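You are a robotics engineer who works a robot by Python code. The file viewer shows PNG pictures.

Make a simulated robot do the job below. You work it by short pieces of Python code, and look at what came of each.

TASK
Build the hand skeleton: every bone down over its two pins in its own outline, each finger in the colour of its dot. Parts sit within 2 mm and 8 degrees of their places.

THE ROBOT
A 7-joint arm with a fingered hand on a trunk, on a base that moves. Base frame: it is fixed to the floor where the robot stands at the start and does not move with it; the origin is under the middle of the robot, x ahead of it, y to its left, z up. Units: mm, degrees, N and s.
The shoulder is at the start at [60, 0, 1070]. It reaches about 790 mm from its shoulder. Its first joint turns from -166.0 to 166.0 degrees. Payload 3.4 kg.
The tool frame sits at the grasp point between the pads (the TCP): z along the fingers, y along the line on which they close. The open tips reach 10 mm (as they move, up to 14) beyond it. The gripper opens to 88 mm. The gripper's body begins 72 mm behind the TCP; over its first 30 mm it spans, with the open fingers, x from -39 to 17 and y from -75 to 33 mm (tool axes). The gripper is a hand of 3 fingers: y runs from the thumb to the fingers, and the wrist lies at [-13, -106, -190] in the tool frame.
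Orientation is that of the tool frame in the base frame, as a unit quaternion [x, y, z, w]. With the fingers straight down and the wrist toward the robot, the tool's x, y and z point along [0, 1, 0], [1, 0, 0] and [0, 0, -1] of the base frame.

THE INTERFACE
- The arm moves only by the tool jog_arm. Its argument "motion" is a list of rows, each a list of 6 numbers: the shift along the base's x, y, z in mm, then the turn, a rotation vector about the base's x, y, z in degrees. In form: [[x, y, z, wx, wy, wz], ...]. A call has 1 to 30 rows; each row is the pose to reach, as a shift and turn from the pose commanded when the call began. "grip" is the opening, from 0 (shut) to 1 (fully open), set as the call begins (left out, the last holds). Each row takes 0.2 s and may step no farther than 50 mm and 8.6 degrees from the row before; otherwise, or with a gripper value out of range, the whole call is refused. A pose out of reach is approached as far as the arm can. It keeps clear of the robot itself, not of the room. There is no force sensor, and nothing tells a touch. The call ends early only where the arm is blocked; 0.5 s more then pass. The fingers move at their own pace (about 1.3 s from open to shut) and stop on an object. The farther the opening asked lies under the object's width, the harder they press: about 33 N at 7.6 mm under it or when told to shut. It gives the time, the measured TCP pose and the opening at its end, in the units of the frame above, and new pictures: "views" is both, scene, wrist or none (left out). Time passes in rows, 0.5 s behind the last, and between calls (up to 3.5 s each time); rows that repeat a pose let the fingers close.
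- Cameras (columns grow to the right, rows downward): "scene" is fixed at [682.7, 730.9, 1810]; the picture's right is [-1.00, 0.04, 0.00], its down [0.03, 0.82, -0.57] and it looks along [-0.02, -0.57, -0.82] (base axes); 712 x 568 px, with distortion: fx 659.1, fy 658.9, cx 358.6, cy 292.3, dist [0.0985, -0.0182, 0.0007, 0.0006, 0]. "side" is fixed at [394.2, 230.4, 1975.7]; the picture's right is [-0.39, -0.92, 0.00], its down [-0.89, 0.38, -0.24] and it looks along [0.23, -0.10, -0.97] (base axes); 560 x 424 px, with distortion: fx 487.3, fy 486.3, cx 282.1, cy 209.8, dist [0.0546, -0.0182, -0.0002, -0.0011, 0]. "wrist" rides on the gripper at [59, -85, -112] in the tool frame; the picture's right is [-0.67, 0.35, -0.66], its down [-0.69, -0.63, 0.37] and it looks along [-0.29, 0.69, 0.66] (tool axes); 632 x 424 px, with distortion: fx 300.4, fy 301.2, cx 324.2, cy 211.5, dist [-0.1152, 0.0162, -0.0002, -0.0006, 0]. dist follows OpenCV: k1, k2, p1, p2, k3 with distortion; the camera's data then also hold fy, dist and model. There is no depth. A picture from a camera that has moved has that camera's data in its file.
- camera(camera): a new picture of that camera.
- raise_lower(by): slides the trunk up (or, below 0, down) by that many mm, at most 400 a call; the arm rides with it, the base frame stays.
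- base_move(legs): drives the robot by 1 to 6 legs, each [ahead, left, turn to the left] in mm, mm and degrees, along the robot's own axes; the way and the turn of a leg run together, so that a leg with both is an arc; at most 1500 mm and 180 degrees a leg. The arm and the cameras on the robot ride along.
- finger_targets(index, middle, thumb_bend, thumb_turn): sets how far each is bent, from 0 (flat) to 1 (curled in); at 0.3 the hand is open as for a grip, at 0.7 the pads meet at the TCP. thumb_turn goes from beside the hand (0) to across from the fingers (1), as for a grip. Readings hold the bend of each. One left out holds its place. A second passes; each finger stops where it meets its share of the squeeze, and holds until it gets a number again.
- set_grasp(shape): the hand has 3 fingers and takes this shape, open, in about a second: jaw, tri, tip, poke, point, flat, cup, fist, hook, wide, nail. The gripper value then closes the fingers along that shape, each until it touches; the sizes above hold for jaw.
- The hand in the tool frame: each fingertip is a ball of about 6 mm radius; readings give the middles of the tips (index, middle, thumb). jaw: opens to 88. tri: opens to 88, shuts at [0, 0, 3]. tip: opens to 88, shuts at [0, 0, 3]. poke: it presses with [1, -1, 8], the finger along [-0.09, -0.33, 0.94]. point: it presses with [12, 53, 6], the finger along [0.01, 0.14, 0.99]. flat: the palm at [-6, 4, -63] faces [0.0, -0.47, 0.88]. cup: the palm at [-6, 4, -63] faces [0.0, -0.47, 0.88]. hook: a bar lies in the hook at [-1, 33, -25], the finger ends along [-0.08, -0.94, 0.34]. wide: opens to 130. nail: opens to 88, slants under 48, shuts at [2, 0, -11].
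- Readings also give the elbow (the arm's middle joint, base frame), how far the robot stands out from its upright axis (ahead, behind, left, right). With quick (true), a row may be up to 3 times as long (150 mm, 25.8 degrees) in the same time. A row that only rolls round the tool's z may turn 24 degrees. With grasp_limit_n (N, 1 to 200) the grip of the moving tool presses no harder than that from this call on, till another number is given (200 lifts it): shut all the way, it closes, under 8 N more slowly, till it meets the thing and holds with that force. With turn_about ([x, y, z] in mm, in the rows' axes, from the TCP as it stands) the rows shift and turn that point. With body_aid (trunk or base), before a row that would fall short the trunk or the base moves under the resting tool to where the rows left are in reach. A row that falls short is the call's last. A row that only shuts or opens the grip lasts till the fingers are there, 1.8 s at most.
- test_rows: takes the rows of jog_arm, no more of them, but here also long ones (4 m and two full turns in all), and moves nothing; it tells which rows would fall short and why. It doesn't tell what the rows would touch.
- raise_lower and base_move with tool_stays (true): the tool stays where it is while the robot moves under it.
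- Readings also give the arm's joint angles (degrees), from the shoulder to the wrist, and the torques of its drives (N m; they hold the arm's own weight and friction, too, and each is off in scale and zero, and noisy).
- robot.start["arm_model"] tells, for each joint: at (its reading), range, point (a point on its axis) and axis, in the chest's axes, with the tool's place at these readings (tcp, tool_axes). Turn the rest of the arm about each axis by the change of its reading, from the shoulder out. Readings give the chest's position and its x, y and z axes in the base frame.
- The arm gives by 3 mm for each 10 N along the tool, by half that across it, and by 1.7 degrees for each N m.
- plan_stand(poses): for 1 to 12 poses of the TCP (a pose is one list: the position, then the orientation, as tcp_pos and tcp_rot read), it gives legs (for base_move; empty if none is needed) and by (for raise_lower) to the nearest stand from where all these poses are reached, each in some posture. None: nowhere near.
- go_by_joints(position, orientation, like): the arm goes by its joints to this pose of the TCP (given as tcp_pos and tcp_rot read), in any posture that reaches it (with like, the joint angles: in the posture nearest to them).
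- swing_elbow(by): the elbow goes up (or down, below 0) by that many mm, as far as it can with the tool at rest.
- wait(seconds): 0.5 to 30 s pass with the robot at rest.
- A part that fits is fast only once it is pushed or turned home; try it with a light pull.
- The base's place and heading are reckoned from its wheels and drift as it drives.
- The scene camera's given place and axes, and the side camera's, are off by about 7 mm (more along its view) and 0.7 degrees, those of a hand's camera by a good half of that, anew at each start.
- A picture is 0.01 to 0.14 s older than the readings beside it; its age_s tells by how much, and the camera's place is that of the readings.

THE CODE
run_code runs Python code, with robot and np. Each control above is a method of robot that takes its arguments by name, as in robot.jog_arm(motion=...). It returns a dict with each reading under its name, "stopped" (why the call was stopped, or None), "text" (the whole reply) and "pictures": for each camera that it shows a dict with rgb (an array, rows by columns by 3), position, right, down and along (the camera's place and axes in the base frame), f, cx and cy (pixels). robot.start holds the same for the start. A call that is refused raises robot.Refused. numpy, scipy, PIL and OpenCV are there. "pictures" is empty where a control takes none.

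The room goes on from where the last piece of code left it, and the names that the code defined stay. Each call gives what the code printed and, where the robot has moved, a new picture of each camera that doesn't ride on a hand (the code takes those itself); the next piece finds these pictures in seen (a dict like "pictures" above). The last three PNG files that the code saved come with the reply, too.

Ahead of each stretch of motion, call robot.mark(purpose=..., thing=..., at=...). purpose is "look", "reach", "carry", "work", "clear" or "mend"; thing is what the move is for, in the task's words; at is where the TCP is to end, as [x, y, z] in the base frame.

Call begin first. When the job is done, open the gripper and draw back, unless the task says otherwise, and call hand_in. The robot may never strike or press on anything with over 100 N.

Request:
begin()

```text
The code runs in /workdir/runs/start0.
clock: 0.0
tcp_pos: [377.1, -144.7, 1144.8]
tcp_rot: [0.708, 0.707, 0.0, 0.0]
opening: 87.5
shape: jaw
bend: [0.3, 0.3, 0.3, 0.97]
fingertips: [[5.2, 49.0, 1.6], [-8.9, 49.8, 3.4], [-0.5, -49.4, 1.6]]
joint angles: [19.3, -18.8, -13.7, 113.3, 18.5, 54.6, -40.1]
joint torques: [0.64, -3.3, 0.42, -5.66, 0.3, -0.41, 0.0]
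elbow: [11.7, 8.9, 1327.3]
trunk travel left (down, up): [-543.0, 47.0]
robot x, y, heading: [2.1, -0.4, -0.0]
stands out: [441.0, 245.0, 237.0, 237.0]
chest position: [0.3, 1.4, 1070.6]
chest axes: [[1.0, 0.0, 0.0007], [0.0, 1.0, -0.0004], [-0.0007, 0.0004, 1.0]]
at 0 s; pictures: scene, side
```

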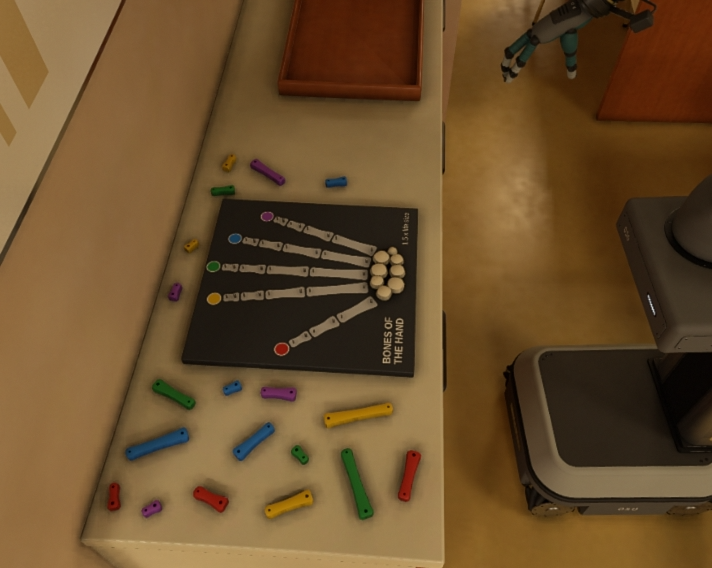

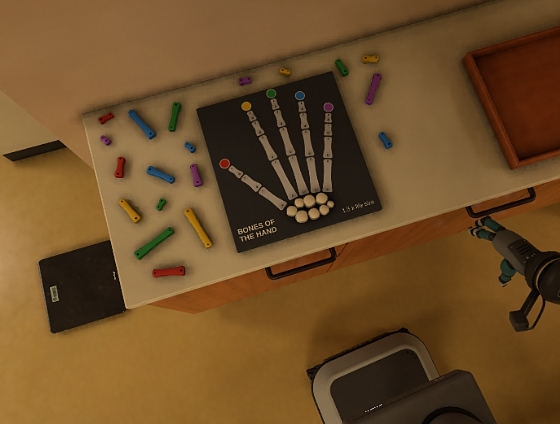

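```python
import numpy as np, cv2, os
from PIL import Image
print(robot.start.keys())
for k,v in robot.start.items():
    if k!='pictures': print(k, v)
for n,p in robot.start['pictures'].items():
    print(n,{k:(v if k!='rgb' else v.shape) for k,v in p.items()})
print([m for m in dir(robot) if not m.startswith('_')])
def save(a,name,s=1,interp=cv2.INTER_CUBIC):
    if s!=1: a=cv2.resize(a,None,fx=s,fy=s,interpolation=interp)
    Image.fromarray(a).save(name)
P0=robot.start['pictures']
save(P0['scene']['rgb'][130:560,70:470],'a.png',3)
save(P0['side']['rgb'][40:310,80:420],'b.png',4)
print(os.getcwd(), os.listdir('.'))
```

```text
dict_keys(['stopped', 'text', 'clock', 'tcp_pos', 'tcp_rot', 'opening', 'shape', 'bend', 'fingertips', 'joint angles', 'joint torques', 'elbow', 'trunk travel left (down, up)', 'robot x, y, heading', 'stands out', 'chest position', 'chest axes', 'pictures', 'arm_model'])
stopped None
text clock: 0.0
tcp_pos: [377.1, -144.7, 1144.8]
tcp_rot: [0.708, 0.707, 0.0, 0.0]
opening: 87.5
shape: jaw
bend: [0.3, 0.3, 0.3, 0.97]
fingertips: [[5.2, 49.0, 1.6], [-8.9, 49.8, 3.4], [-0.5, -49.4, 1.6]]
joint angles: [19.3, -18.8, -13.7, 113.3, 18.5, 54.6, -40.1]
joint torques: [0.64, -3.3, 0.42, -5.66, 0.3, -0.41, 0.0]
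elbow: [11.7, 8.9, 1327.3]
trunk travel left (down, up): [-543.0, 47.0]
robot x, y, heading: [2.1, -0.4, -0.0]
stands out: [441.0, 245.0, 237.0, 237.0]
chest position: [0.3, 1.4, 1070.6]
chest axes: [[1.0, 0.0, 0.0007], [0.0, 1.0, -0.0004], [-0.0007, 0.0004, 1.0]]
clock 0.0
tcp_pos [377.1, -144.7, 1144.8]
tcp_rot [0.708, 0.707, 0.0, 0.0]
opening 87.5
shape jaw
bend [0.3, 0.3, 0.3, 0.97]
fingertips [[5.2, 49.0, 1.6], [-8.9, 49.8, 3.4], [-0.5, -49.4, 1.6]]
joint angles [19.3, -18.8, -13.7, 113.3, 18.5, 54.6, -40.1]
joint torques [0.64, -3.3, 0.42, -5.66, 0.3, -0.41, 0.0]
elbow [11.7, 8.9, 1327.3]
trunk travel left (down, up) [-543.0, 47.0]
robot x, y, heading [2.1, -0.4, -0.0]
stands out [441.0, 245.0, 237.0, 237.0]
chest position [0.3, 1.4, 1070.6]
chest axes [[1.0, 0.0, 0.0007], [0.0, 1.0, -0.0004], [-0.0007, 0.0004, 1.0]]
arm_model {'at': [19.28, -18.81, -13.66, 113.29, 18.5, 54.65, -40.1], 'range': [[-164.0, 164.0], [-84.0, 118.0], [-147.0, 147.0], [2.0, 147.0], [-164.0, 164.0], [-115.0, 115.0], [-172.0, 172.0]], 'point': [[60.6, -0.3, -153.2], [60.8, -0.4, 0.3], [37.0, 7.9, 74.3], [8.8, 9.2, 257.6], [94.0, -46.9, 282.9], [272.7, -157.9, 264.5], [314.8, -157.9, 208.5]], 'axis': [[-0.0007, 0.0004, -1.0], [0.3301, 0.9439, 0.0001], [-0.3037, 0.1061, 0.9469], [0.5319, 0.8434, 0.0761], [0.8462, -0.5257, -0.0873], [0.515, 0.7646, 0.3874], [0.6013, -0.0002, -0.799]], 'slides': [False, False, False, False, False, False, False], 'tcp': [378.5, -145.3, 74.6], 'tool_axes': [[0.0005, 1.0, 0.0002], [1.0, -0.0005, -0.0006], [-0.0006, 0.0002, -1.0]]}
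scene {'position': array([ 682.7,  730.9, 1810. ]), 'right': array([-0.9994,  0.035 ,  0.    ]), 'down': array([ 0.0287,  0.8189, -0.5733]), 'along': array([-0.0201, -0.5729, -0.8194]), 'f': 659.1, 'cx': 358.6, 'cy': 292.3, 'fy': 658.9, 'dist': array([ 0.0985, -0.0182,  0.0007,  0.0006,  0.    ]), 'model': 'radial', 'age_s': 0.044, 'rgb': (568, 712, 3)}
wrist {'position': array([ 292.4,  -85.8, 1255.5]), 'right': array([ 0.3472, -0.6702,  0.6559]), 'down': array([-0.631 , -0.6844, -0.3653]), 'along': array([ 0.6938, -0.2871, -0.6605]), 'f': 300.4, 'cx': 324.2, 'cy': 211.5, 'fy': 301.2, 'dist': array([-0.1152,  0.0162, -0.0002, -0.0006,  0.    ]), 'model': 'radial', 'age_s': 0.047, 'rgb': (424, 632, 3)}
side {'position': array([ 394.2,  230.4, 1975.7]), 'right': array([-0.3896, -0.921 ,  0.    ]), 'down': array([-0.8929,  0.3777, -0.245 ]), 'along': array([ 0.2256, -0.0954, -0.9695]), 'f': 487.3, 'cx': 282.1, 'cy': 209.8, 'fy': 486.3, 'dist': array([ 0.0546, -0.0182, -0.0002, -0.0011,  0.    ]), 'model': 'radial', 'age_s': 0.048, 'rgb': (424, 560, 3)}
['Refused', 'start']
/workdir/runs/start0 ['now.json', '.link', '.new', 'a.png', '.mark', '.shown', 'printed.txt', 'pics', 'b.png']
at 0 s; pictures: a.png, b.png
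```

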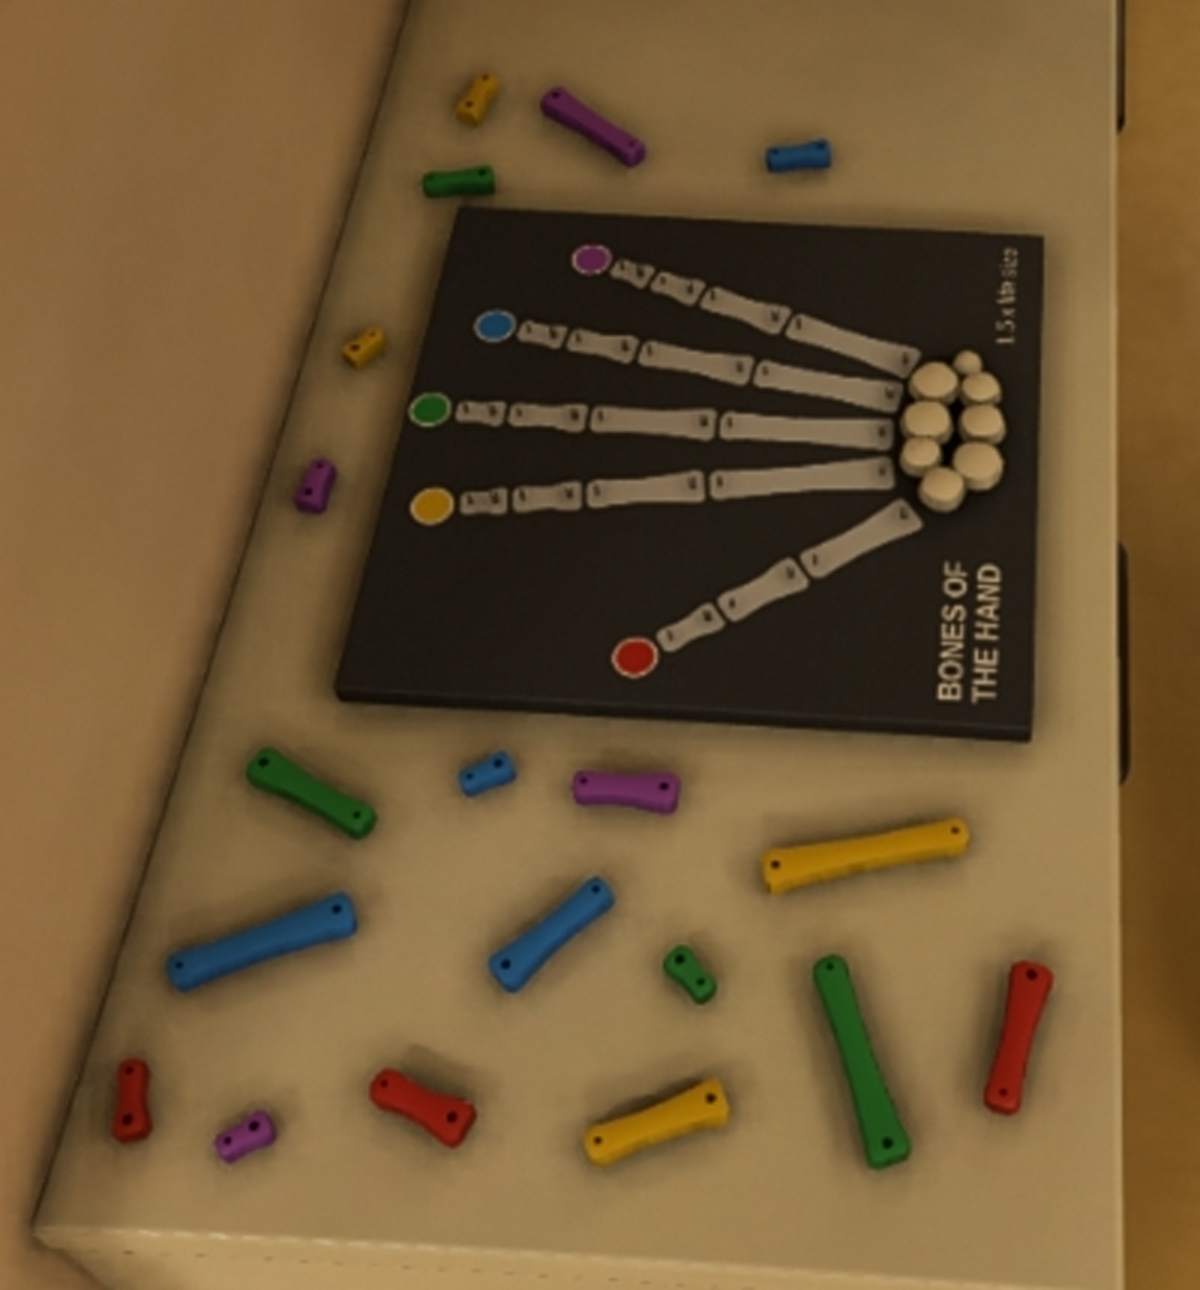

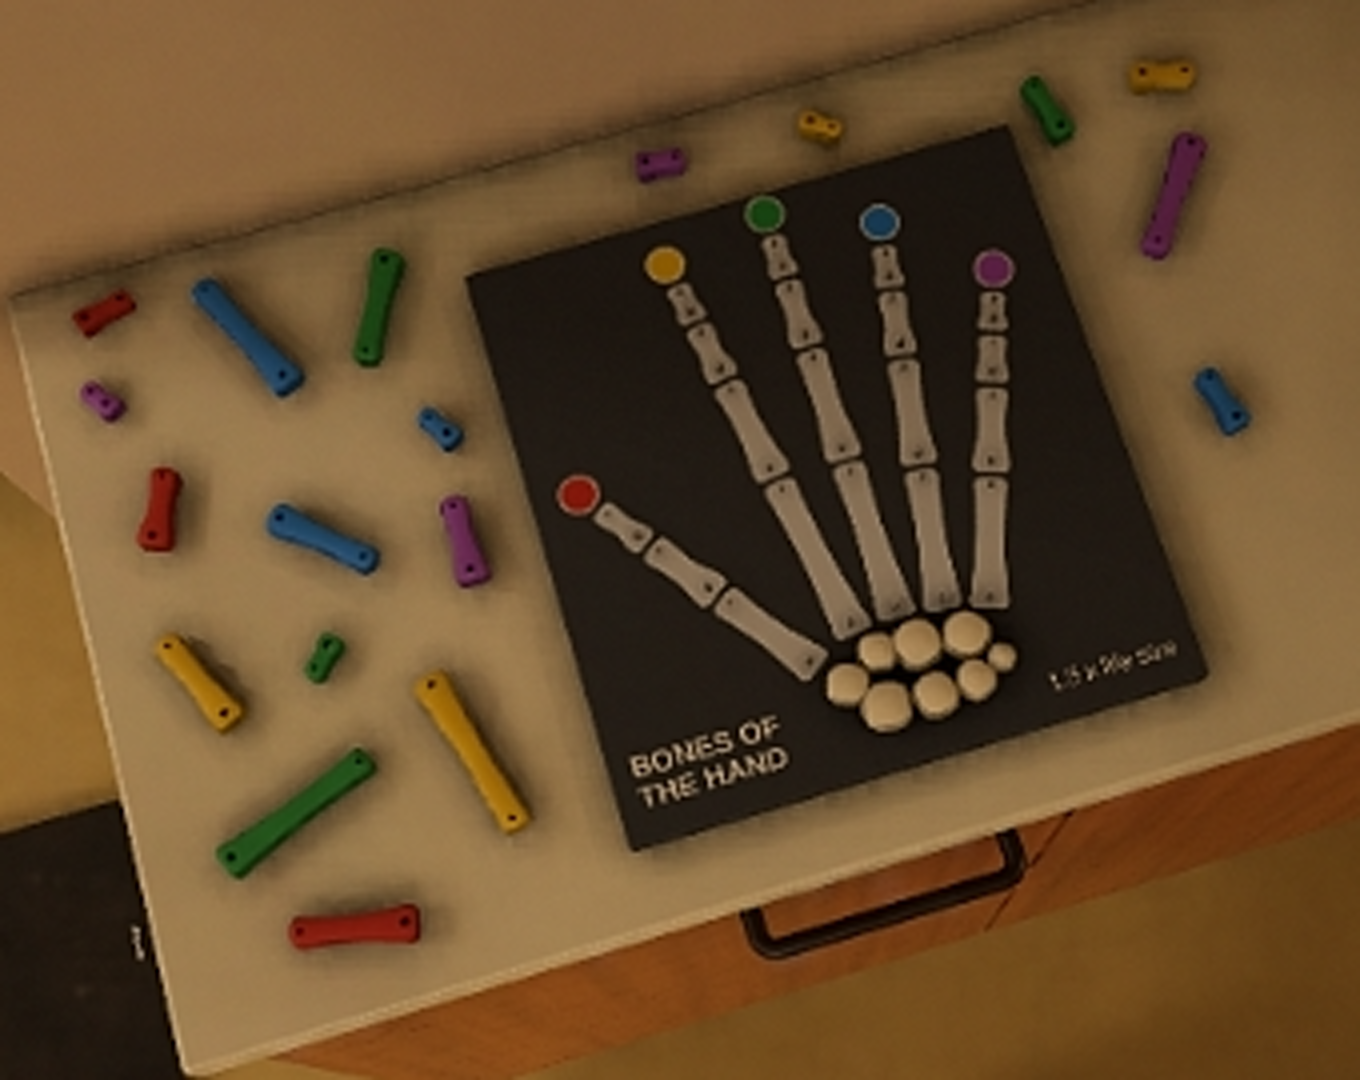

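```python
from scipy.spatial.transform import Rotation as Rot
from scipy.optimize import least_squares
def camR(c):
    R=np.array([c['right'],c['down'],c['along']],float)
    U,S,Vt=np.linalg.svd(R); return U@Vt
def K(c): return np.array([[c['f'],0,c['cx']],[0,c['fy'],c['cy']],[0,0,1.]])
def proj(c,X):
    X=np.atleast_2d(np.asarray(X,float))
    Y=(X-c['position'])@camR(c).T
    x=Y[:,0]/Y[:,2]; y=Y[:,1]/Y[:,2]
    k1,k2,p1,p2,k3=c['dist']; r2=x*x+y*y
    d=1+k1*r2+k2*r2*r2+k3*r2**3
    xd=x*d+2*p1*x*y+p2*(r2+2*x*x); yd=y*d+p1*(r2+2*y*y)+2*p2*x*y
    return np.c_[c['f']*xd+c['cx'],c['fy']*yd+c['cy']]
def rays(c,uv):
    uv=np.atleast_2d(np.asarray(uv,float))
    n=cv2.undistortPointsIter(uv.reshape(-1,1,2),K(c),np.asarray(c['dist'],float),None,None,(cv2.TERM_CRITERIA_COUNT|cv2.TERM_CRITERIA_EPS,100,1e-10)).reshape(-1,2)
    d=np.c_[n,np.ones(len(n))]@camR(c)
    return d/np.linalg.norm(d,axis=1,keepdims=True)
def onz(c,uv,z):
    d=rays(c,uv); t=(z-c['position'][2])/d[:,2]
    return c['position']+d*t[:,None]
def tri(cs,uvs):
    A=np.zeros((3,3));b=np.zeros(3);L=[]
    for c,uv in zip(cs,uvs):
        d=rays(c,uv)[0]; M=np.eye(3)-np.outer(d,d); A+=M;b+=M@c['position'];L.append((M,c['position']))
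    X=np.linalg.solve(A,b)
    return X,[float(np.linalg.norm(M@(X-p))) for M,p in L]
def sc(u,v): return [(u+.5)/3-.5+70,(v+.5)/3-.5+130]
def sd(u,v): return [(u+.5)/4-.5+80,(v+.5)/4-.5+40]
pairs={'red':((634,657),(578,495)),'yel':((432,506),(665,265)),'grn':((430,409),(765,214)),'blu':((494,326),(880,222)),'pur':((591,259),(993,268)),
'c1':((336,688),(467,277)),'c2':((461,207),(1006,125)),'c3':((1044,237),(1209,675)),'c4':((1031,728),(634,850)),'cnt':((35,1226),(12,297)),
'gh1':((887,1143),(231,857)),'gh2':((830,966),(360,762)),'rh':((1031,974),(405,922)),'ph':((556,95),(1189,141)),'bh':((337,909),(287,375))}
np.set_printoptions(precision=2,suppress=True,linewidth=160)
for k,(a,b) in pairs.items():
    print(k,*tri([P0['scene'],P0['side']],[sc(*a),sd(*b)]))
save(P0['wrist']['rgb'],'a.png',2)
print(open('now.json').read()[:600]); print(os.listdir('pics'))
```

```text
red [789.03 207.5  918.17] [4.278768799729656, 4.278768799729416]
yel [902.16 108.07 918.2 ] [4.540767407723258, 4.540767407723604]
grn [909.39  41.24 918.31] [4.7064404036575445, 4.7064404036577425]
blu [878.31 -19.57 917.26] [4.9904921676236, 4.990492167623729]
pur [824.18 -68.4  919.01] [5.259494506182125, 5.259494506182008]
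c1 [941.26 217.95 915.3 ] [4.657899823601982, 4.657899823601934]
c2 [ 905.15 -113.25  919.2 ] [5.877535686357168, 5.877535686357289]
c3 [551.83 -78.2  916.78] [5.292054359226614, 5.292054359226623]
c4 [586.33 254.31 914.76] [4.376454277393823, 4.3764542773937825]
cnt [1043.24  470.36  894.28] [4.49974075204699, 4.499740752046869]
gh1 [668.41 457.92 914.11] [4.768490867974139, 4.768490867974139]
gh2 [691.59 375.6  913.22] [4.461329965640881, 4.461329965640805]
rh [597.74 383.15 914.99] [4.779534946615491, 4.779534946615759]
ph [ 853.02 -209.48  917.97] [6.096598842412796, 6.096598842412504]
bh [926.97 336.14 909.34] [4.142479531953211, 4.142479531952983]
{"scene": "pics/001_scene", "side": "pics/001_side"}
['001_scene.png', '000_scene.png', '000_wrist.json', '000_scene.json', '001_side.png', '001_side.json', '000_wrist.png', '000_side.json', '001_scene.json', '000_side.png']
at 0 s; pictures: a.png
```

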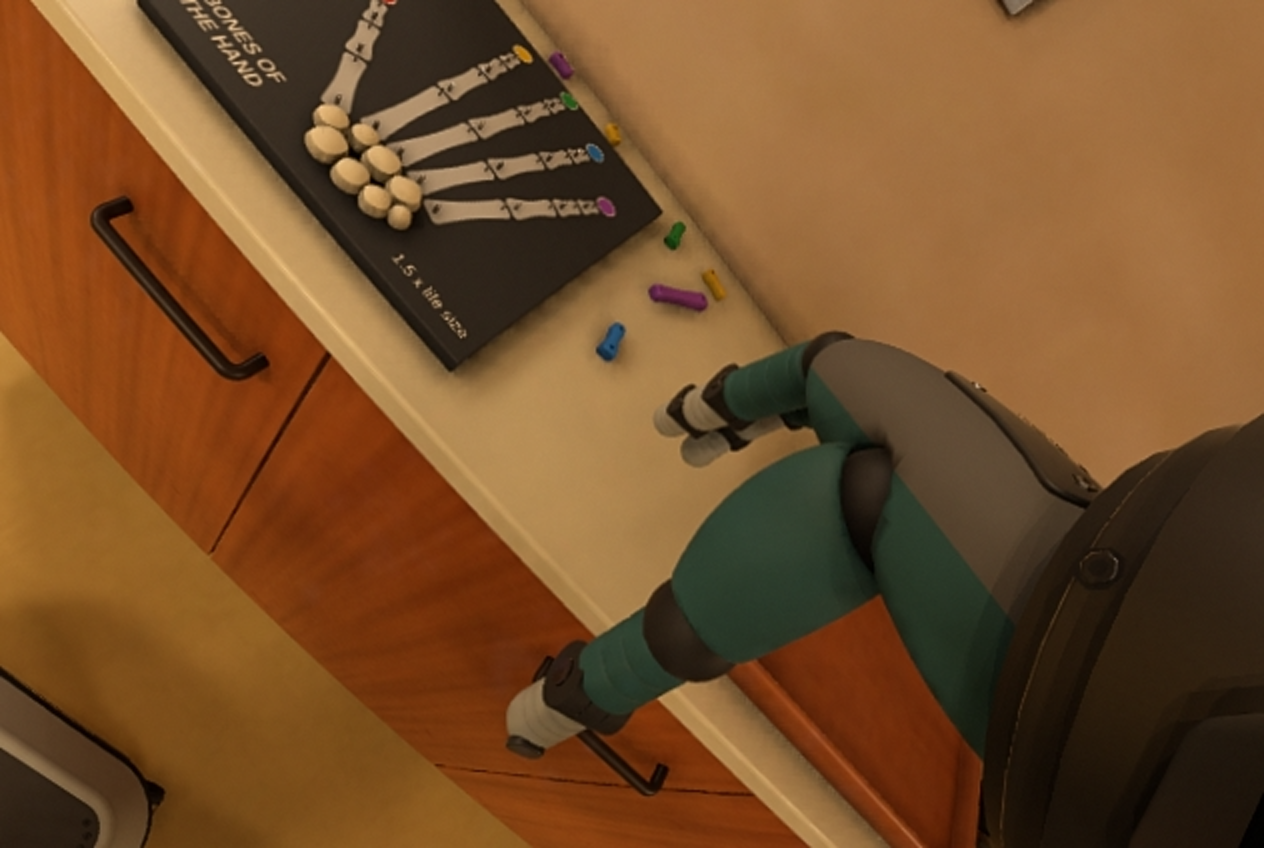

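```python
def rect(c,z,x0,x1,y0,y1,s,img=None,interp=cv2.INTER_CUBIC):
    # top view: up = +x, left = +y
    xs=x1-(np.arange(int((x1-x0)*s))+.5)/s; ys=y1-(np.arange(int((y1-y0)*s))+.5)/s
    Y,X=np.meshgrid(ys,xs)
    uv=proj(c,np.c_[X.ravel(),Y.ravel(),np.full(X.size,z)]).astype(np.float32)
    return cv2.remap(c['rgb'] if img is None else img,uv[:,0].reshape(X.shape),uv[:,1].reshape(X.shape),interp)
def grid(im,x0,x1,y0,y1,s,step=50):
    im=im.copy()
    for x in np.arange(np.ceil(x0/step)*step,x1,step):
        v=int((x1-x)*s); cv2.line(im,(0,v),(12,v),(255,255,255),1); cv2.putText(im,str(int(x)),(14,v+4),0,0.4,(255,255,255),1)
        for y in np.arange(np.ceil(y0/step)*step,y1,step):
            cv2.drawMarker(im,(int((y1-y)*s),v),(255,255,255),cv2.MARKER_CROSS,5,1)
    for y in np.arange(np.ceil(y0/step)*step,y1,step):
        u=int((y1-y)*s); cv2.putText(im,str(int(y)),(u-12,12),0,0.4,(255,255,255),1)
    return im
def gam(a,g=0.7): return (255*(a/255.)**g).astype(np.uint8)
box=(450,1080,-330,560)
save(grid(gam(rect(P0['scene'],913,*box,1.6)),*box,1.6),'a.png')
save(grid(gam(rect(P0['side'],913,*box,1.6)),*box,1.6),'b.png')
save(gam(P0['scene']['rgb'][0:568,380:712]),'c.png',2)
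# base front, handles
print(tri([P0['scene'],P0['side']],[[520,352],[406,330]]))
print(onz(P0['scene'],[[443,560],[443,300],[443,50]],900), onz(P0['side'],[[127,308],[300,257],[550,183]],900))
print(onz(P0['scene'],[[82,540],[160,290],[243,0]],900), onz(P0['side'],[[83,114],[300,54],[480,3]],900))
```

```text
(array([ 227.31, -157.12,  248.01]), [14.175697661792437, 14.175697661792308])
[[ 566.1   521.16  900.  ]
 [ 520.23  115.22  900.  ]
 [ 449.55 -557.5   900.  ]] [[ 573.38  516.55  900.  ]
 [ 529.24  130.11  900.  ]
 [ 464.7  -462.39  900.  ]]
[[1035.21  476.26  900.  ]
 [ 992.8    78.19  900.  ]
 [ 905.32 -762.36  900.  ]] [[1044.04  467.2   900.  ]
 [ 992.52  -70.69  900.  ]
 [ 944.52 -541.6   900.  ]]
at 0 s; pictures: a.png, b.png, c.png
```

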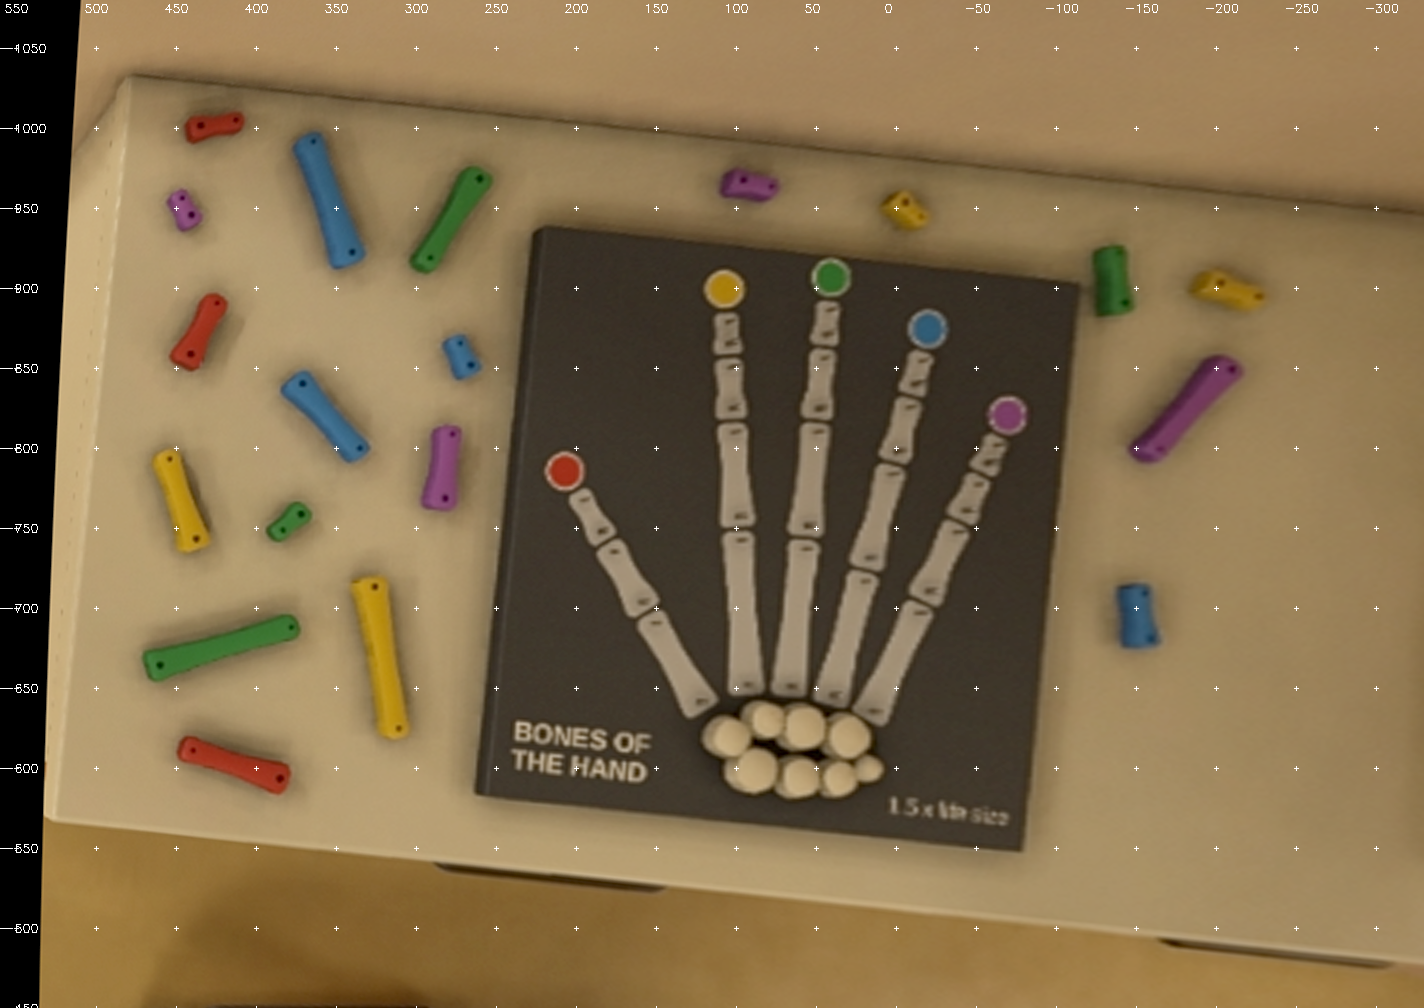

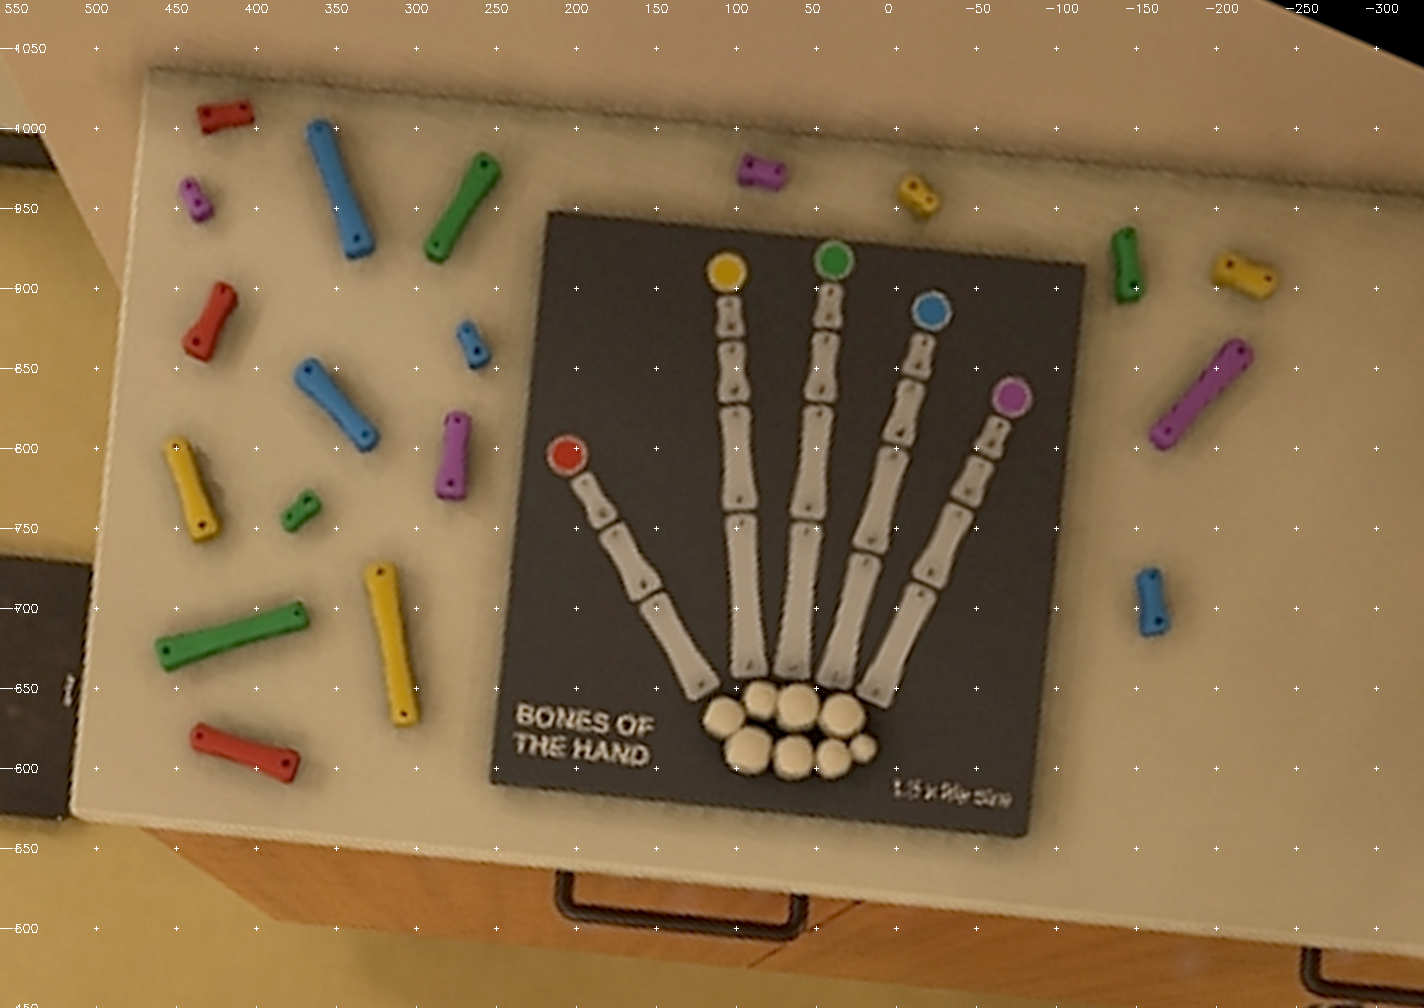

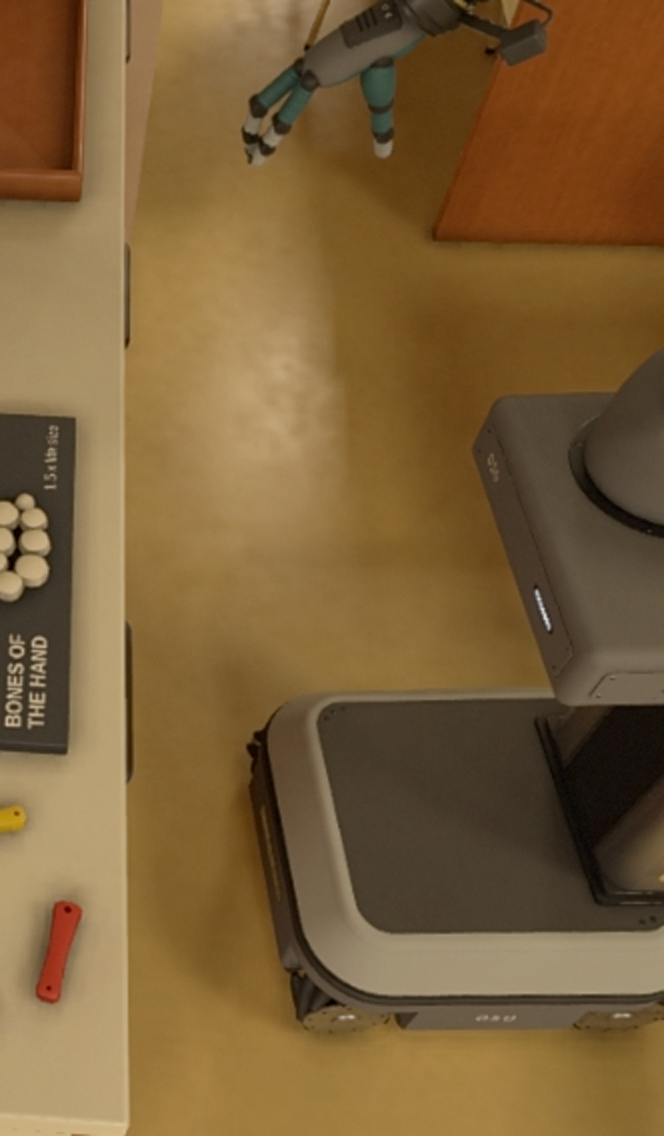

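```python
AM=robot.start['arm_model']
q0=np.array(AM['at']); Pj=np.array(AM['point']); Aj=np.array(AM['axis']); Aj/=np.linalg.norm(Aj,axis=1,keepdims=True)
RNG=np.array(AM['range'])
Rt0=Rot.from_matrix(np.array(AM['tool_axes']).T).as_matrix(); pt0=np.array(AM['tcp'])
def rotv(a,t):
    Kx=np.array([[0,-a[2],a[1]],[a[2],0,-a[0]],[-a[1],a[0],0]]); return np.eye(3)+np.sin(t)*Kx+(1-np.cos(t))*Kx@Kx
def fk(q,full=False):
    R=np.eye(3);t=np.zeros(3);pts=[];axs=[]
    for i in range(7):
        pts.append(R@Pj[i]+t); axs.append(R@Aj[i])
        Ri=rotv(Aj[i],np.radians(q[i]-q0[i])); t=t+R@(Pj[i]-Ri@Pj[i]); R=R@Ri
    if full: return R@pt0+t,R@Rt0,np.array(pts),np.array(axs)
    return R@pt0+t,R@Rt0
for e in [2,10,20,30,40,50,60,90]:
    q=q0.copy();q[3]=e;p,R,pts,ax=fk(q,True);print(e,np.linalg.norm(pts[5]-pts[1]), R.T@(pts[5]-p), R.T@ax[6])
q=np.zeros(7);print(fk(q,True))
# chest front
print(onz(P0['scene'],[[617,224],[657,340]],900),onz(P0['side'],[[470,370],[395,400]],900))
save(gam(P0['side']['rgb'][180:424,100:560]),'a.png',3)
```

```text
2 572.0924472422475 [ -12.61 -105.91 -189.84] [-0.   0.6  0.8]
10 574.7971934772496 [ -12.61 -105.91 -189.84] [-0.   0.6  0.8]
20 574.2694403081903 [ -12.61 -105.91 -189.84] [-0.   0.6  0.8]
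30 569.404115058145 [ -12.61 -105.91 -189.84] [-0.   0.6  0.8]
40 560.2391024559115 [ -12.61 -105.91 -189.84] [-0.   0.6  0.8]
50 546.8458500060441 [ -12.61 -105.91 -189.84] [-0.   0.6  0.8]
60 529.3289776779663 [ -12.61 -105.91 -189.84] [-0.   0.6  0.8]
90 453.56869240223 [ -12.61 -105.91 -189.84] [-0.   0.6  0.8]
(array([ 91.01,  11.96, 786.62]), array([[-0. , -0.8,  0.6],
       [ 1. , -0. , -0. ],
       [ 0. ,  0.6,  0.8]]), array([[  60.6 ,   -0.3 , -153.2 ],
       [  60.81,   -0.37,    0.3 ],
       [  60.8 ,   -0.41,   78.47],
       [  95.24,   -0.43,  260.71],
       [  61.1 ,   -0.54,  360.11],
       [  61.23,   -0.57,  571.28],
       [  61.3 ,   -0.61,  641.34]]), array([[-0.,  0., -1.],
       [-0.,  1.,  0.],
       [ 0., -0.,  1.],
       [-0.,  1.,  0.],
       [ 0., -0.,  1.],
       [-0.,  1.,  0.],
       [ 0., -0.,  1.]]))
[[193.82 -38.28 900.  ]
 [194.24 202.51 900.  ]] [[ 175.03 -101.45  900.  ]
 [ 182.2    68.06  900.  ]]
at 0 s; pictures: a.png
```

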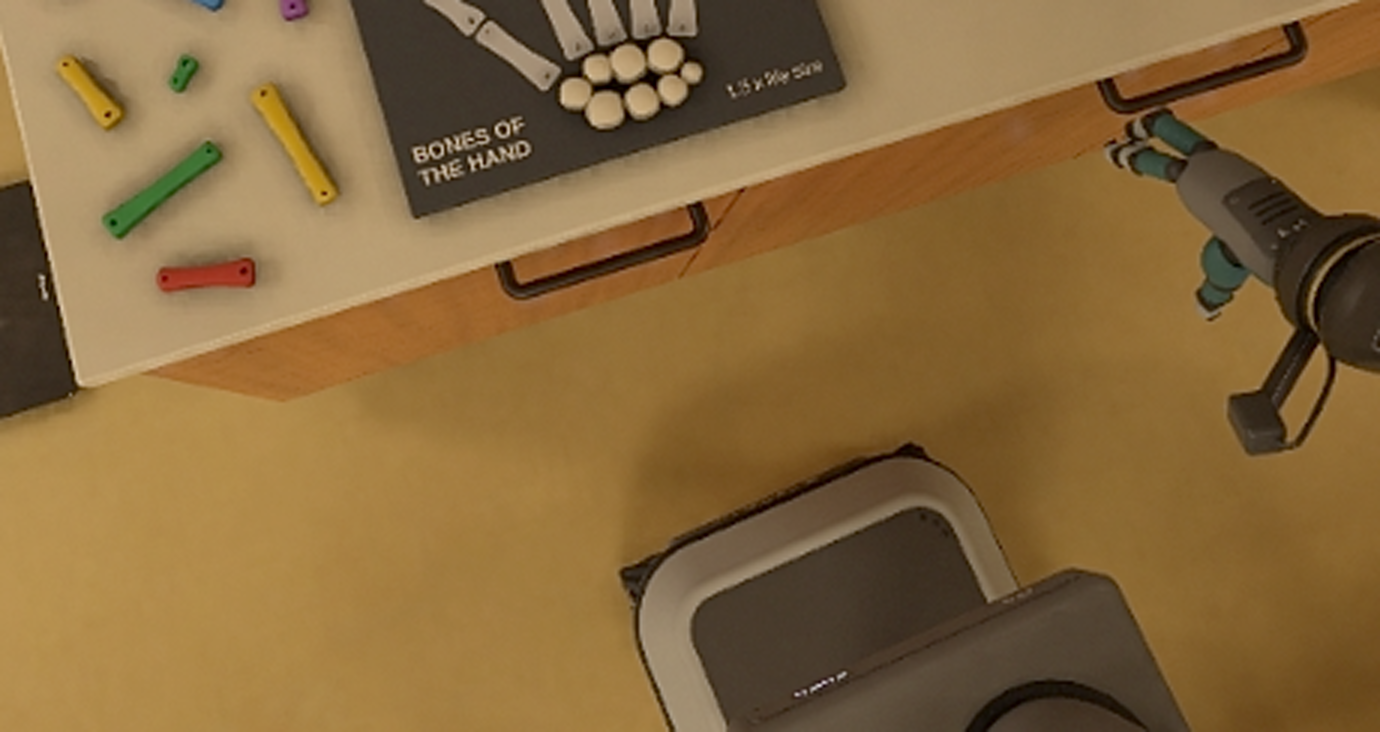

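```python
def sd2(u,v): return [(u+.5)/3-.5+100,(v+.5)/3-.5+180]
for z in [0,50,100]:
    print(z,onz(P0['side'],[sd2(283,402),sd2(682,275),sd2(1075,157)],z))
for z in [50,100,150,200]:
    print('base',z,onz(P0['side'],[sd2(620,572),sd2(912,445),sd2(770,500)],z).round().tolist(),onz(P0['scene'],[[504,372],[526,498]],z).round().tolist())
def wr(u,v): return [(u+.5)/2-.5,(v+.5)/2-.5]
print('door gap bottom',tri([P0['side'],P0['wrist']],[sd2(682,275),wr(210,553)]))
print('handle',tri([P0['side'],P0['wrist']],[sd2(516,292),wr(100,215)]),tri([P0['side'],P0['wrist']],[sd2(699,240),wr(232,373)]))
print('wheel',tri([P0['side'],P0['wrist'],P0['scene']],[sd2(912,445),wr(163,793),[504,372]]))
wp={'yel':(521,54),'grn':(569,101),'blu':(595,153),'pur':(606,207),'c2':(662,213),'c3':(455,362)}
for k,w in wp.items():
    a,b=pairs[k]; print(k,*tri([P0['scene'],P0['side'],P0['wrist']],[sc(*a),sd(*b),wr(*w)]))
```

```text
0 [[ 598.86  521.62    0.  ]
 [ 546.04  -31.21    0.  ]
 [ 485.35 -593.33    0.  ]]
50 [[ 593.68  514.25   50.  ]
 [ 542.19  -24.59   50.  ]
 [ 483.05 -572.49   50.  ]]
100 [[ 588.5   506.88  100.  ]
 [ 538.35  -17.97  100.  ]
 [ 480.74 -551.64  100.  ]]
base 50 [[235.0, 199.0, 50.0], [232.0, -205.0, 50.0], [240.0, -10.0, 50.0]] [[216.0, -194.0, 50.0], [221.0, 178.0, 50.0]]
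base 100 [[239.0, 200.0, 100.0], [236.0, -194.0, 100.0], [244.0, -4.0, 100.0]] [[229.0, -168.0, 100.0], [234.0, 194.0, 100.0]]
base 150 [[243.0, 201.0, 150.0], [240.0, -183.0, 150.0], [248.0, 2.0, 150.0]] [[242.0, -142.0, 150.0], [247.0, 210.0, 150.0]]
base 200 [[247.0, 202.0, 200.0], [244.0, -171.0, 200.0], [252.0, 9.0, 200.0]] [[256.0, -115.0, 200.0], [260.0, 225.0, 200.0]]
door gap bottom (array([536.43, -13.76, 136.78]), [1.117873294597463, 1.1178732945972998])
handle (array([533.15, 199.04, 753.  ]), [4.798215053545949, 4.79821505354596]) (array([513.69,  39.11, 748.86]), [5.148177019362617, 5.148177019362629])
wheel (array([ 228.76, -199.93,   53.46]), [5.394841729708334, 9.548520448559563, 14.226596945544346])
yel [906.18 102.3  910.48] [6.520168849126926, 5.137954249496082, 5.353790346403981]
grn [913.16  35.02 911.39] [6.70481598670921, 5.237557954229572, 5.6931275611204955]
blu [881.34 -25.59 911.25] [6.763569391080178, 5.221766607621149, 5.251153020045802]
pur [826.75 -74.83 912.14] [6.646183269315007, 5.689478219561836, 4.505639585668183]
c2 [ 908.73 -121.12  910.38] [6.969292215915665, 6.845118555765202, 4.356268127687705]
c3 [552.69 -81.49 914.5 ] [6.86797254519379, 4.224442169369773, 3.8115015302380333]
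at 0 s; pictures: none, as the robot has not moved
```

```python
def m2w(u,v): return np.array([1080-v/1.6,560-u/1.6])
# holes (wide, narrow) in the side map
BS={'R3':((206,113),(244,107)),'P4':((200,203),(191,185)),'B1':((356,239),(320,128)),'G2':((487,164),(436,249)),'R2':((201,341),(226,289)),
'B2':((308,369),(367,433)),'B4':((477,351),(467,329)),'P2':((450,483),(457,420)),'Y2':((202,525),(176,445)),'G4':((308,500),(290,516)),
'G1':((166,651),(299,613)),'Y1':((380,572),(404,714)),'R1':((286,763),(199,736)),'P3':((749,164),(779,168)),'Y4':((914,185),(929,200)),
'G3':((1130,286),(1127,236)),'Y3':((1230,264),(1269,279)),'P1':((1241,351),(1167,431)),'B3':((1158,621),(1153,576))}
PS={'R1':((703,686),(655,603)),'R2':((645,583),(614,535)),'R3':((603,512),(585,481)),
'Y1':((751,665),(741,524)),'Y2':((740,497),(735,414)),'Y3':((734,390),(732,349)),'Y4':((732,326),(730,303)),
'G1':((793,665),(807,530)),'G2':((809,505),(818,414)),'G3':((821,389),(826,340)),'G4':((827,316),(830,291)),
'B1':((836,673),(866,563)),'B2':((872,538),(895,457)),'B3':((900,432),(912,388)),'B4':((917,366),(923,341)),
'P1':((876,692),(922,595)),'P2':((932,573),(959,515)),'P3':((969,494),(982,464)),'P4':((991,446),(999,425))}
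off=np.array([-4,-1.])
bone0={k:np.array([m2w(*a)+off,m2w(*b)+off]) for k,(a,b) in BS.items()}
place0={k:np.array([m2w(*a)+off,m2w(*b)+off]) for k,(a,b) in PS.items()}
H=np.radians(-5.6); nC=np.array([np.cos(H),np.sin(H)]); tC=np.array([-np.sin(H),np.cos(H)])
def Rz(d): return Rot.from_euler('z',d,degrees=True).as_matrix()
def toolR(yaw): # yaw: direction of tool y in the base frame
    return Rz(yaw)@np.array([[0,1,0],[1,0,0],[0,0,-1.]])
WR=np.array([-12.6,-105.9,-189.8])
def ang(v): return np.degrees(np.arctan2(v[1],v[0]))
def wrap(a): return (a+180)%360-180
def interval(h,side,U=272,D=558):
    c=h.mean(0); th=ang(h[1]-h[0]); yaw=wrap(th+(-90 if side=='A' else 90))
    w=np.r_[c,915]+toolR(yaw)@WR
    du=w[:2]@nC-(U+60.8); v=w[:2]@tC
    r2=D*D-du*du-35**2
    return yaw,du,(v-np.sqrt(r2),v+np.sqrt(r2)) if r2>0 else (np.nan,np.nan)
for k in sorted(bone0):
    s=f"{k} L {np.linalg.norm(np.diff(bone0[k],axis=0)):.1f}/{np.linalg.norm(np.diff(place0[k],axis=0)):.1f} wall {990-bone0[k].mean(0)@nC:.0f}"
    for side in 'AB':
        a=interval(bone0[k],side); b=interval(place0[k],side)
        s+=f" | {side}: pick yaw {a[0]:5.0f} du {a[1]:4.0f} [{a[2][0]:5.0f},{a[2][1]:5.0f}] place yaw {b[0]:5.0f} du {b[1]:4.0f} [{b[2][0]:5.0f},{b[2][1]:5.0f}]"
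    print(s)
print(onz(P0['side'],[[83,114],[300,54],[480,3]],898)[:,:2]@nC,onz(P0['scene'],[[82,540],[160,290],[243,0]],898)[:,:2]@nC)
```

```text
B1 L 72.9/71.3 wall 67 | A: pick yaw   -72 du  536 [  381,  683] place yaw  -105 du  356 [ -227,  629] | B: pick yaw   108 du  644 [  nan,  nan] place yaw    75 du  346 [ -449,  424]
B2 L 54.4/52.6 wall 203 | A: pick yaw   133 du  542 [  238,  493] place yaw  -106 du  434 [ -161,  536] | B: pick yaw   -47 du  367 [   69,  907] place yaw    74 du  421 [ -389,  339]
B3 L 28.3/28.5 wall 275 | A: pick yaw   -84 du  347 [ -428,  442] place yaw  -105 du  489 [  -87,  446] | B: pick yaw    96 du  416 [ -565,  175] place yaw    75 du  478 [ -319,  251]
B4 L 15.1/16.1 wall 156 | A: pick yaw   -66 du  437 [   87,  778] place yaw  -103 du  522 [  -20,  369] | B: pick yaw   114 du  565 [  nan,  nan] place yaw    77 du  518 [ -244,  166]
G1 L 86.5/84.8 wall 353 | A: pick yaw  -164 du  398 [  140,  918] place yaw   -96 du  349 [ -201,  668] | B: pick yaw    16 du  211 [  -88,  943] place yaw    84 du  373 [ -393,  435]
G2 L 62.0/57.2 wall 74 | A: pick yaw    59 du  549 [  169,  353] place yaw   -96 du  435 [ -115,  581] | B: pick yaw  -121 du  617 [  nan,  nan] place yaw    84 du  460 [ -293,  336]
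G3 L 31.3/30.8 wall 67 | A: pick yaw   -87 du  561 [  nan,  nan] place yaw   -96 du  495 [  -23,  488] | B: pick yaw    93 du  619 [  nan,  nan] place yaw    84 du  519 [ -181,  222]
G4 L 15.1/15.7 wall 271 | A: pick yaw    42 du  323 [  -96,  812] place yaw   -97 du  535 [   79,  388] | B: pick yaw  -138 du  448 [  200,  861] place yaw    83 du  556 [  -17,   60]
P1 L 68.1/67.1 wall 143 | A: pick yaw    47 du  460 [ -518,  111] place yaw  -115 du  362 [ -256,  590] | B: pick yaw  -133 du  568 [  nan,  nan] place yaw    65 du  314 [ -501,  419]
P2 L 39.6/40.0 wall 227 | A: pick yaw   -96 du  419 [   91,  824] place yaw  -115 du  426 [ -215,  503] | B: pick yaw    84 du  442 [  -94,  585] place yaw    65 du  380 [ -472,  343]
P3 L 18.9/20.4 wall 30 | A: pick yaw   172 du  733 [  nan,  nan] place yaw  -113 du  465 [ -176,  436] | B: pick yaw    -8 du  521 [  -31,  365] place yaw    67 du  425 [ -440,  281]
P4 L 12.6/14.0 wall 82 | A: pick yaw   -63 du  508 [  382,  840] place yaw  -111 du  489 [ -145,  388] | B: pick yaw   117 du  642 [  nan,  nan] place yaw    69 du  458 [ -407,  228]
R1 L 56.9/59.9 wall 425 | A: pick yaw   -17 du  126 [  -69, 1016] place yaw   -60 du  252 [ -218,  775] | B: pick yaw   163 du  338 [   13,  898] place yaw   120 du  396 [ -271,  513]
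R2 L 36.1/35.7 wall 157 | A: pick yaw  -116 du  525 [  428,  799] place yaw   -57 du  298 [ -159,  781] | B: pick yaw    64 du  476 [  117,  694] place yaw   123 du  450 [ -168,  489]
R3 L 24.0/22.4 wall 28 | A: pick yaw  -171 du  728 [  nan,  nan] place yaw   -60 du  339 [ -102,  782] | B: pick yaw     9 du  529 [  303,  648] place yaw   120 du  483 [  -94,  460]
Y1 L 90.0/88.3 wall 350 | A: pick yaw   100 du  347 [ -156,  715] place yaw   -86 du  329 [ -186,  713] | B: pick yaw   -80 du  268 [  -11,  966] place yaw    94 du  389 [ -339,  457]
Y2 L 52.6/52.0 wall 264 | A: pick yaw   -72 du  339 [  165, 1048] place yaw   -87 du  416 [  -93,  648] | B: pick yaw   108 du  447 [   90,  754] place yaw    93 du  474 [ -220,  364]
Y3 L 26.1/25.7 wall 66 | A: pick yaw   159 du  696 [  nan,  nan] place yaw   -87 du  470 [  -12,  584] | B: pick yaw   -21 du  485 [ -389,  157] place yaw    93 du  526 [ -102,  262]
Y4 L 13.3/14.4 wall 37 | A: pick yaw   135 du  710 [  nan,  nan] place yaw   -85 du  501 [   45,  533] | B: pick yaw   -45 du  530 [  -37,  304] place yaw    95 du  564 [  nan,  nan]
[994.63 995.84 994.02] [984.62 981.25 976.2 ]
at 0 s; pictures: none, as the robot has not moved
```

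```python
LOG=[]   # wrist pictures with readings
stand=0
def state(r): return {k:r[k] for k in r if k not in('pictures','text')}
def keep(r,tag):
    p=r['pictures']['wrist']; e=dict(p); e['st']=state(r); e['tag']=tag; e['stand']=stand; e['i']=len(LOG); LOG.append(e); return e
keep(robot.start,'start')
tgt=272*nC+60*tC
d=Rz(2.8)[:2,:2]@(tgt-np.array([2.1,-0.4]))
print(tgt,d)
robot.mark(purpose='reach',thing='blue middle bone',at=[635,-148,1145])
r=robot.base_move(legs=[[float(d[0]),float(d[1]),-5.6]])
print(r['text']); stand=1
r=robot.camera(camera='wrist'); print(r['text'])
e=keep(r,'s1'); save(gam(e['rgb']),'a.png',2)
```

```text
[276.56  33.17] [272.49  46.94]
clock: 2.0
tcp_pos: [631.3, -145.4, 1144.9]
tcp_rot: [0.74, 0.673, 0.0, 0.002]
opening: 87.6
shape: jaw
bend: [0.3, 0.3, 0.3, 0.97]
fingertips: [[5.2, 49.0, 1.6], [-8.9, 49.8, 3.4], [-0.5, -49.4, 1.6]]
joint angles: [19.3, -18.8, -13.7, 113.3, 18.5, 54.6, -40.1]
joint torques: [0.45, -3.58, 0.37, -5.3, 0.35, -0.48, -0.03]
elbow: [278.7, 40.3, 1329.0]
trunk travel left (down, up): [-543.0, 47.0]
robot x, y, heading: [272.9, 33.2, -5.4]
stands out: [440.0, 266.0, 259.0, 264.0]
chest position: [268.6, 32.9, 1069.9]
chest axes: [[0.9956, -0.0933, 0.0014], [0.0933, 0.9956, -0.0003], [-0.0014, 0.0004, 1.0]]
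taken
at 2 s; pictures: scene, side, a.png
```

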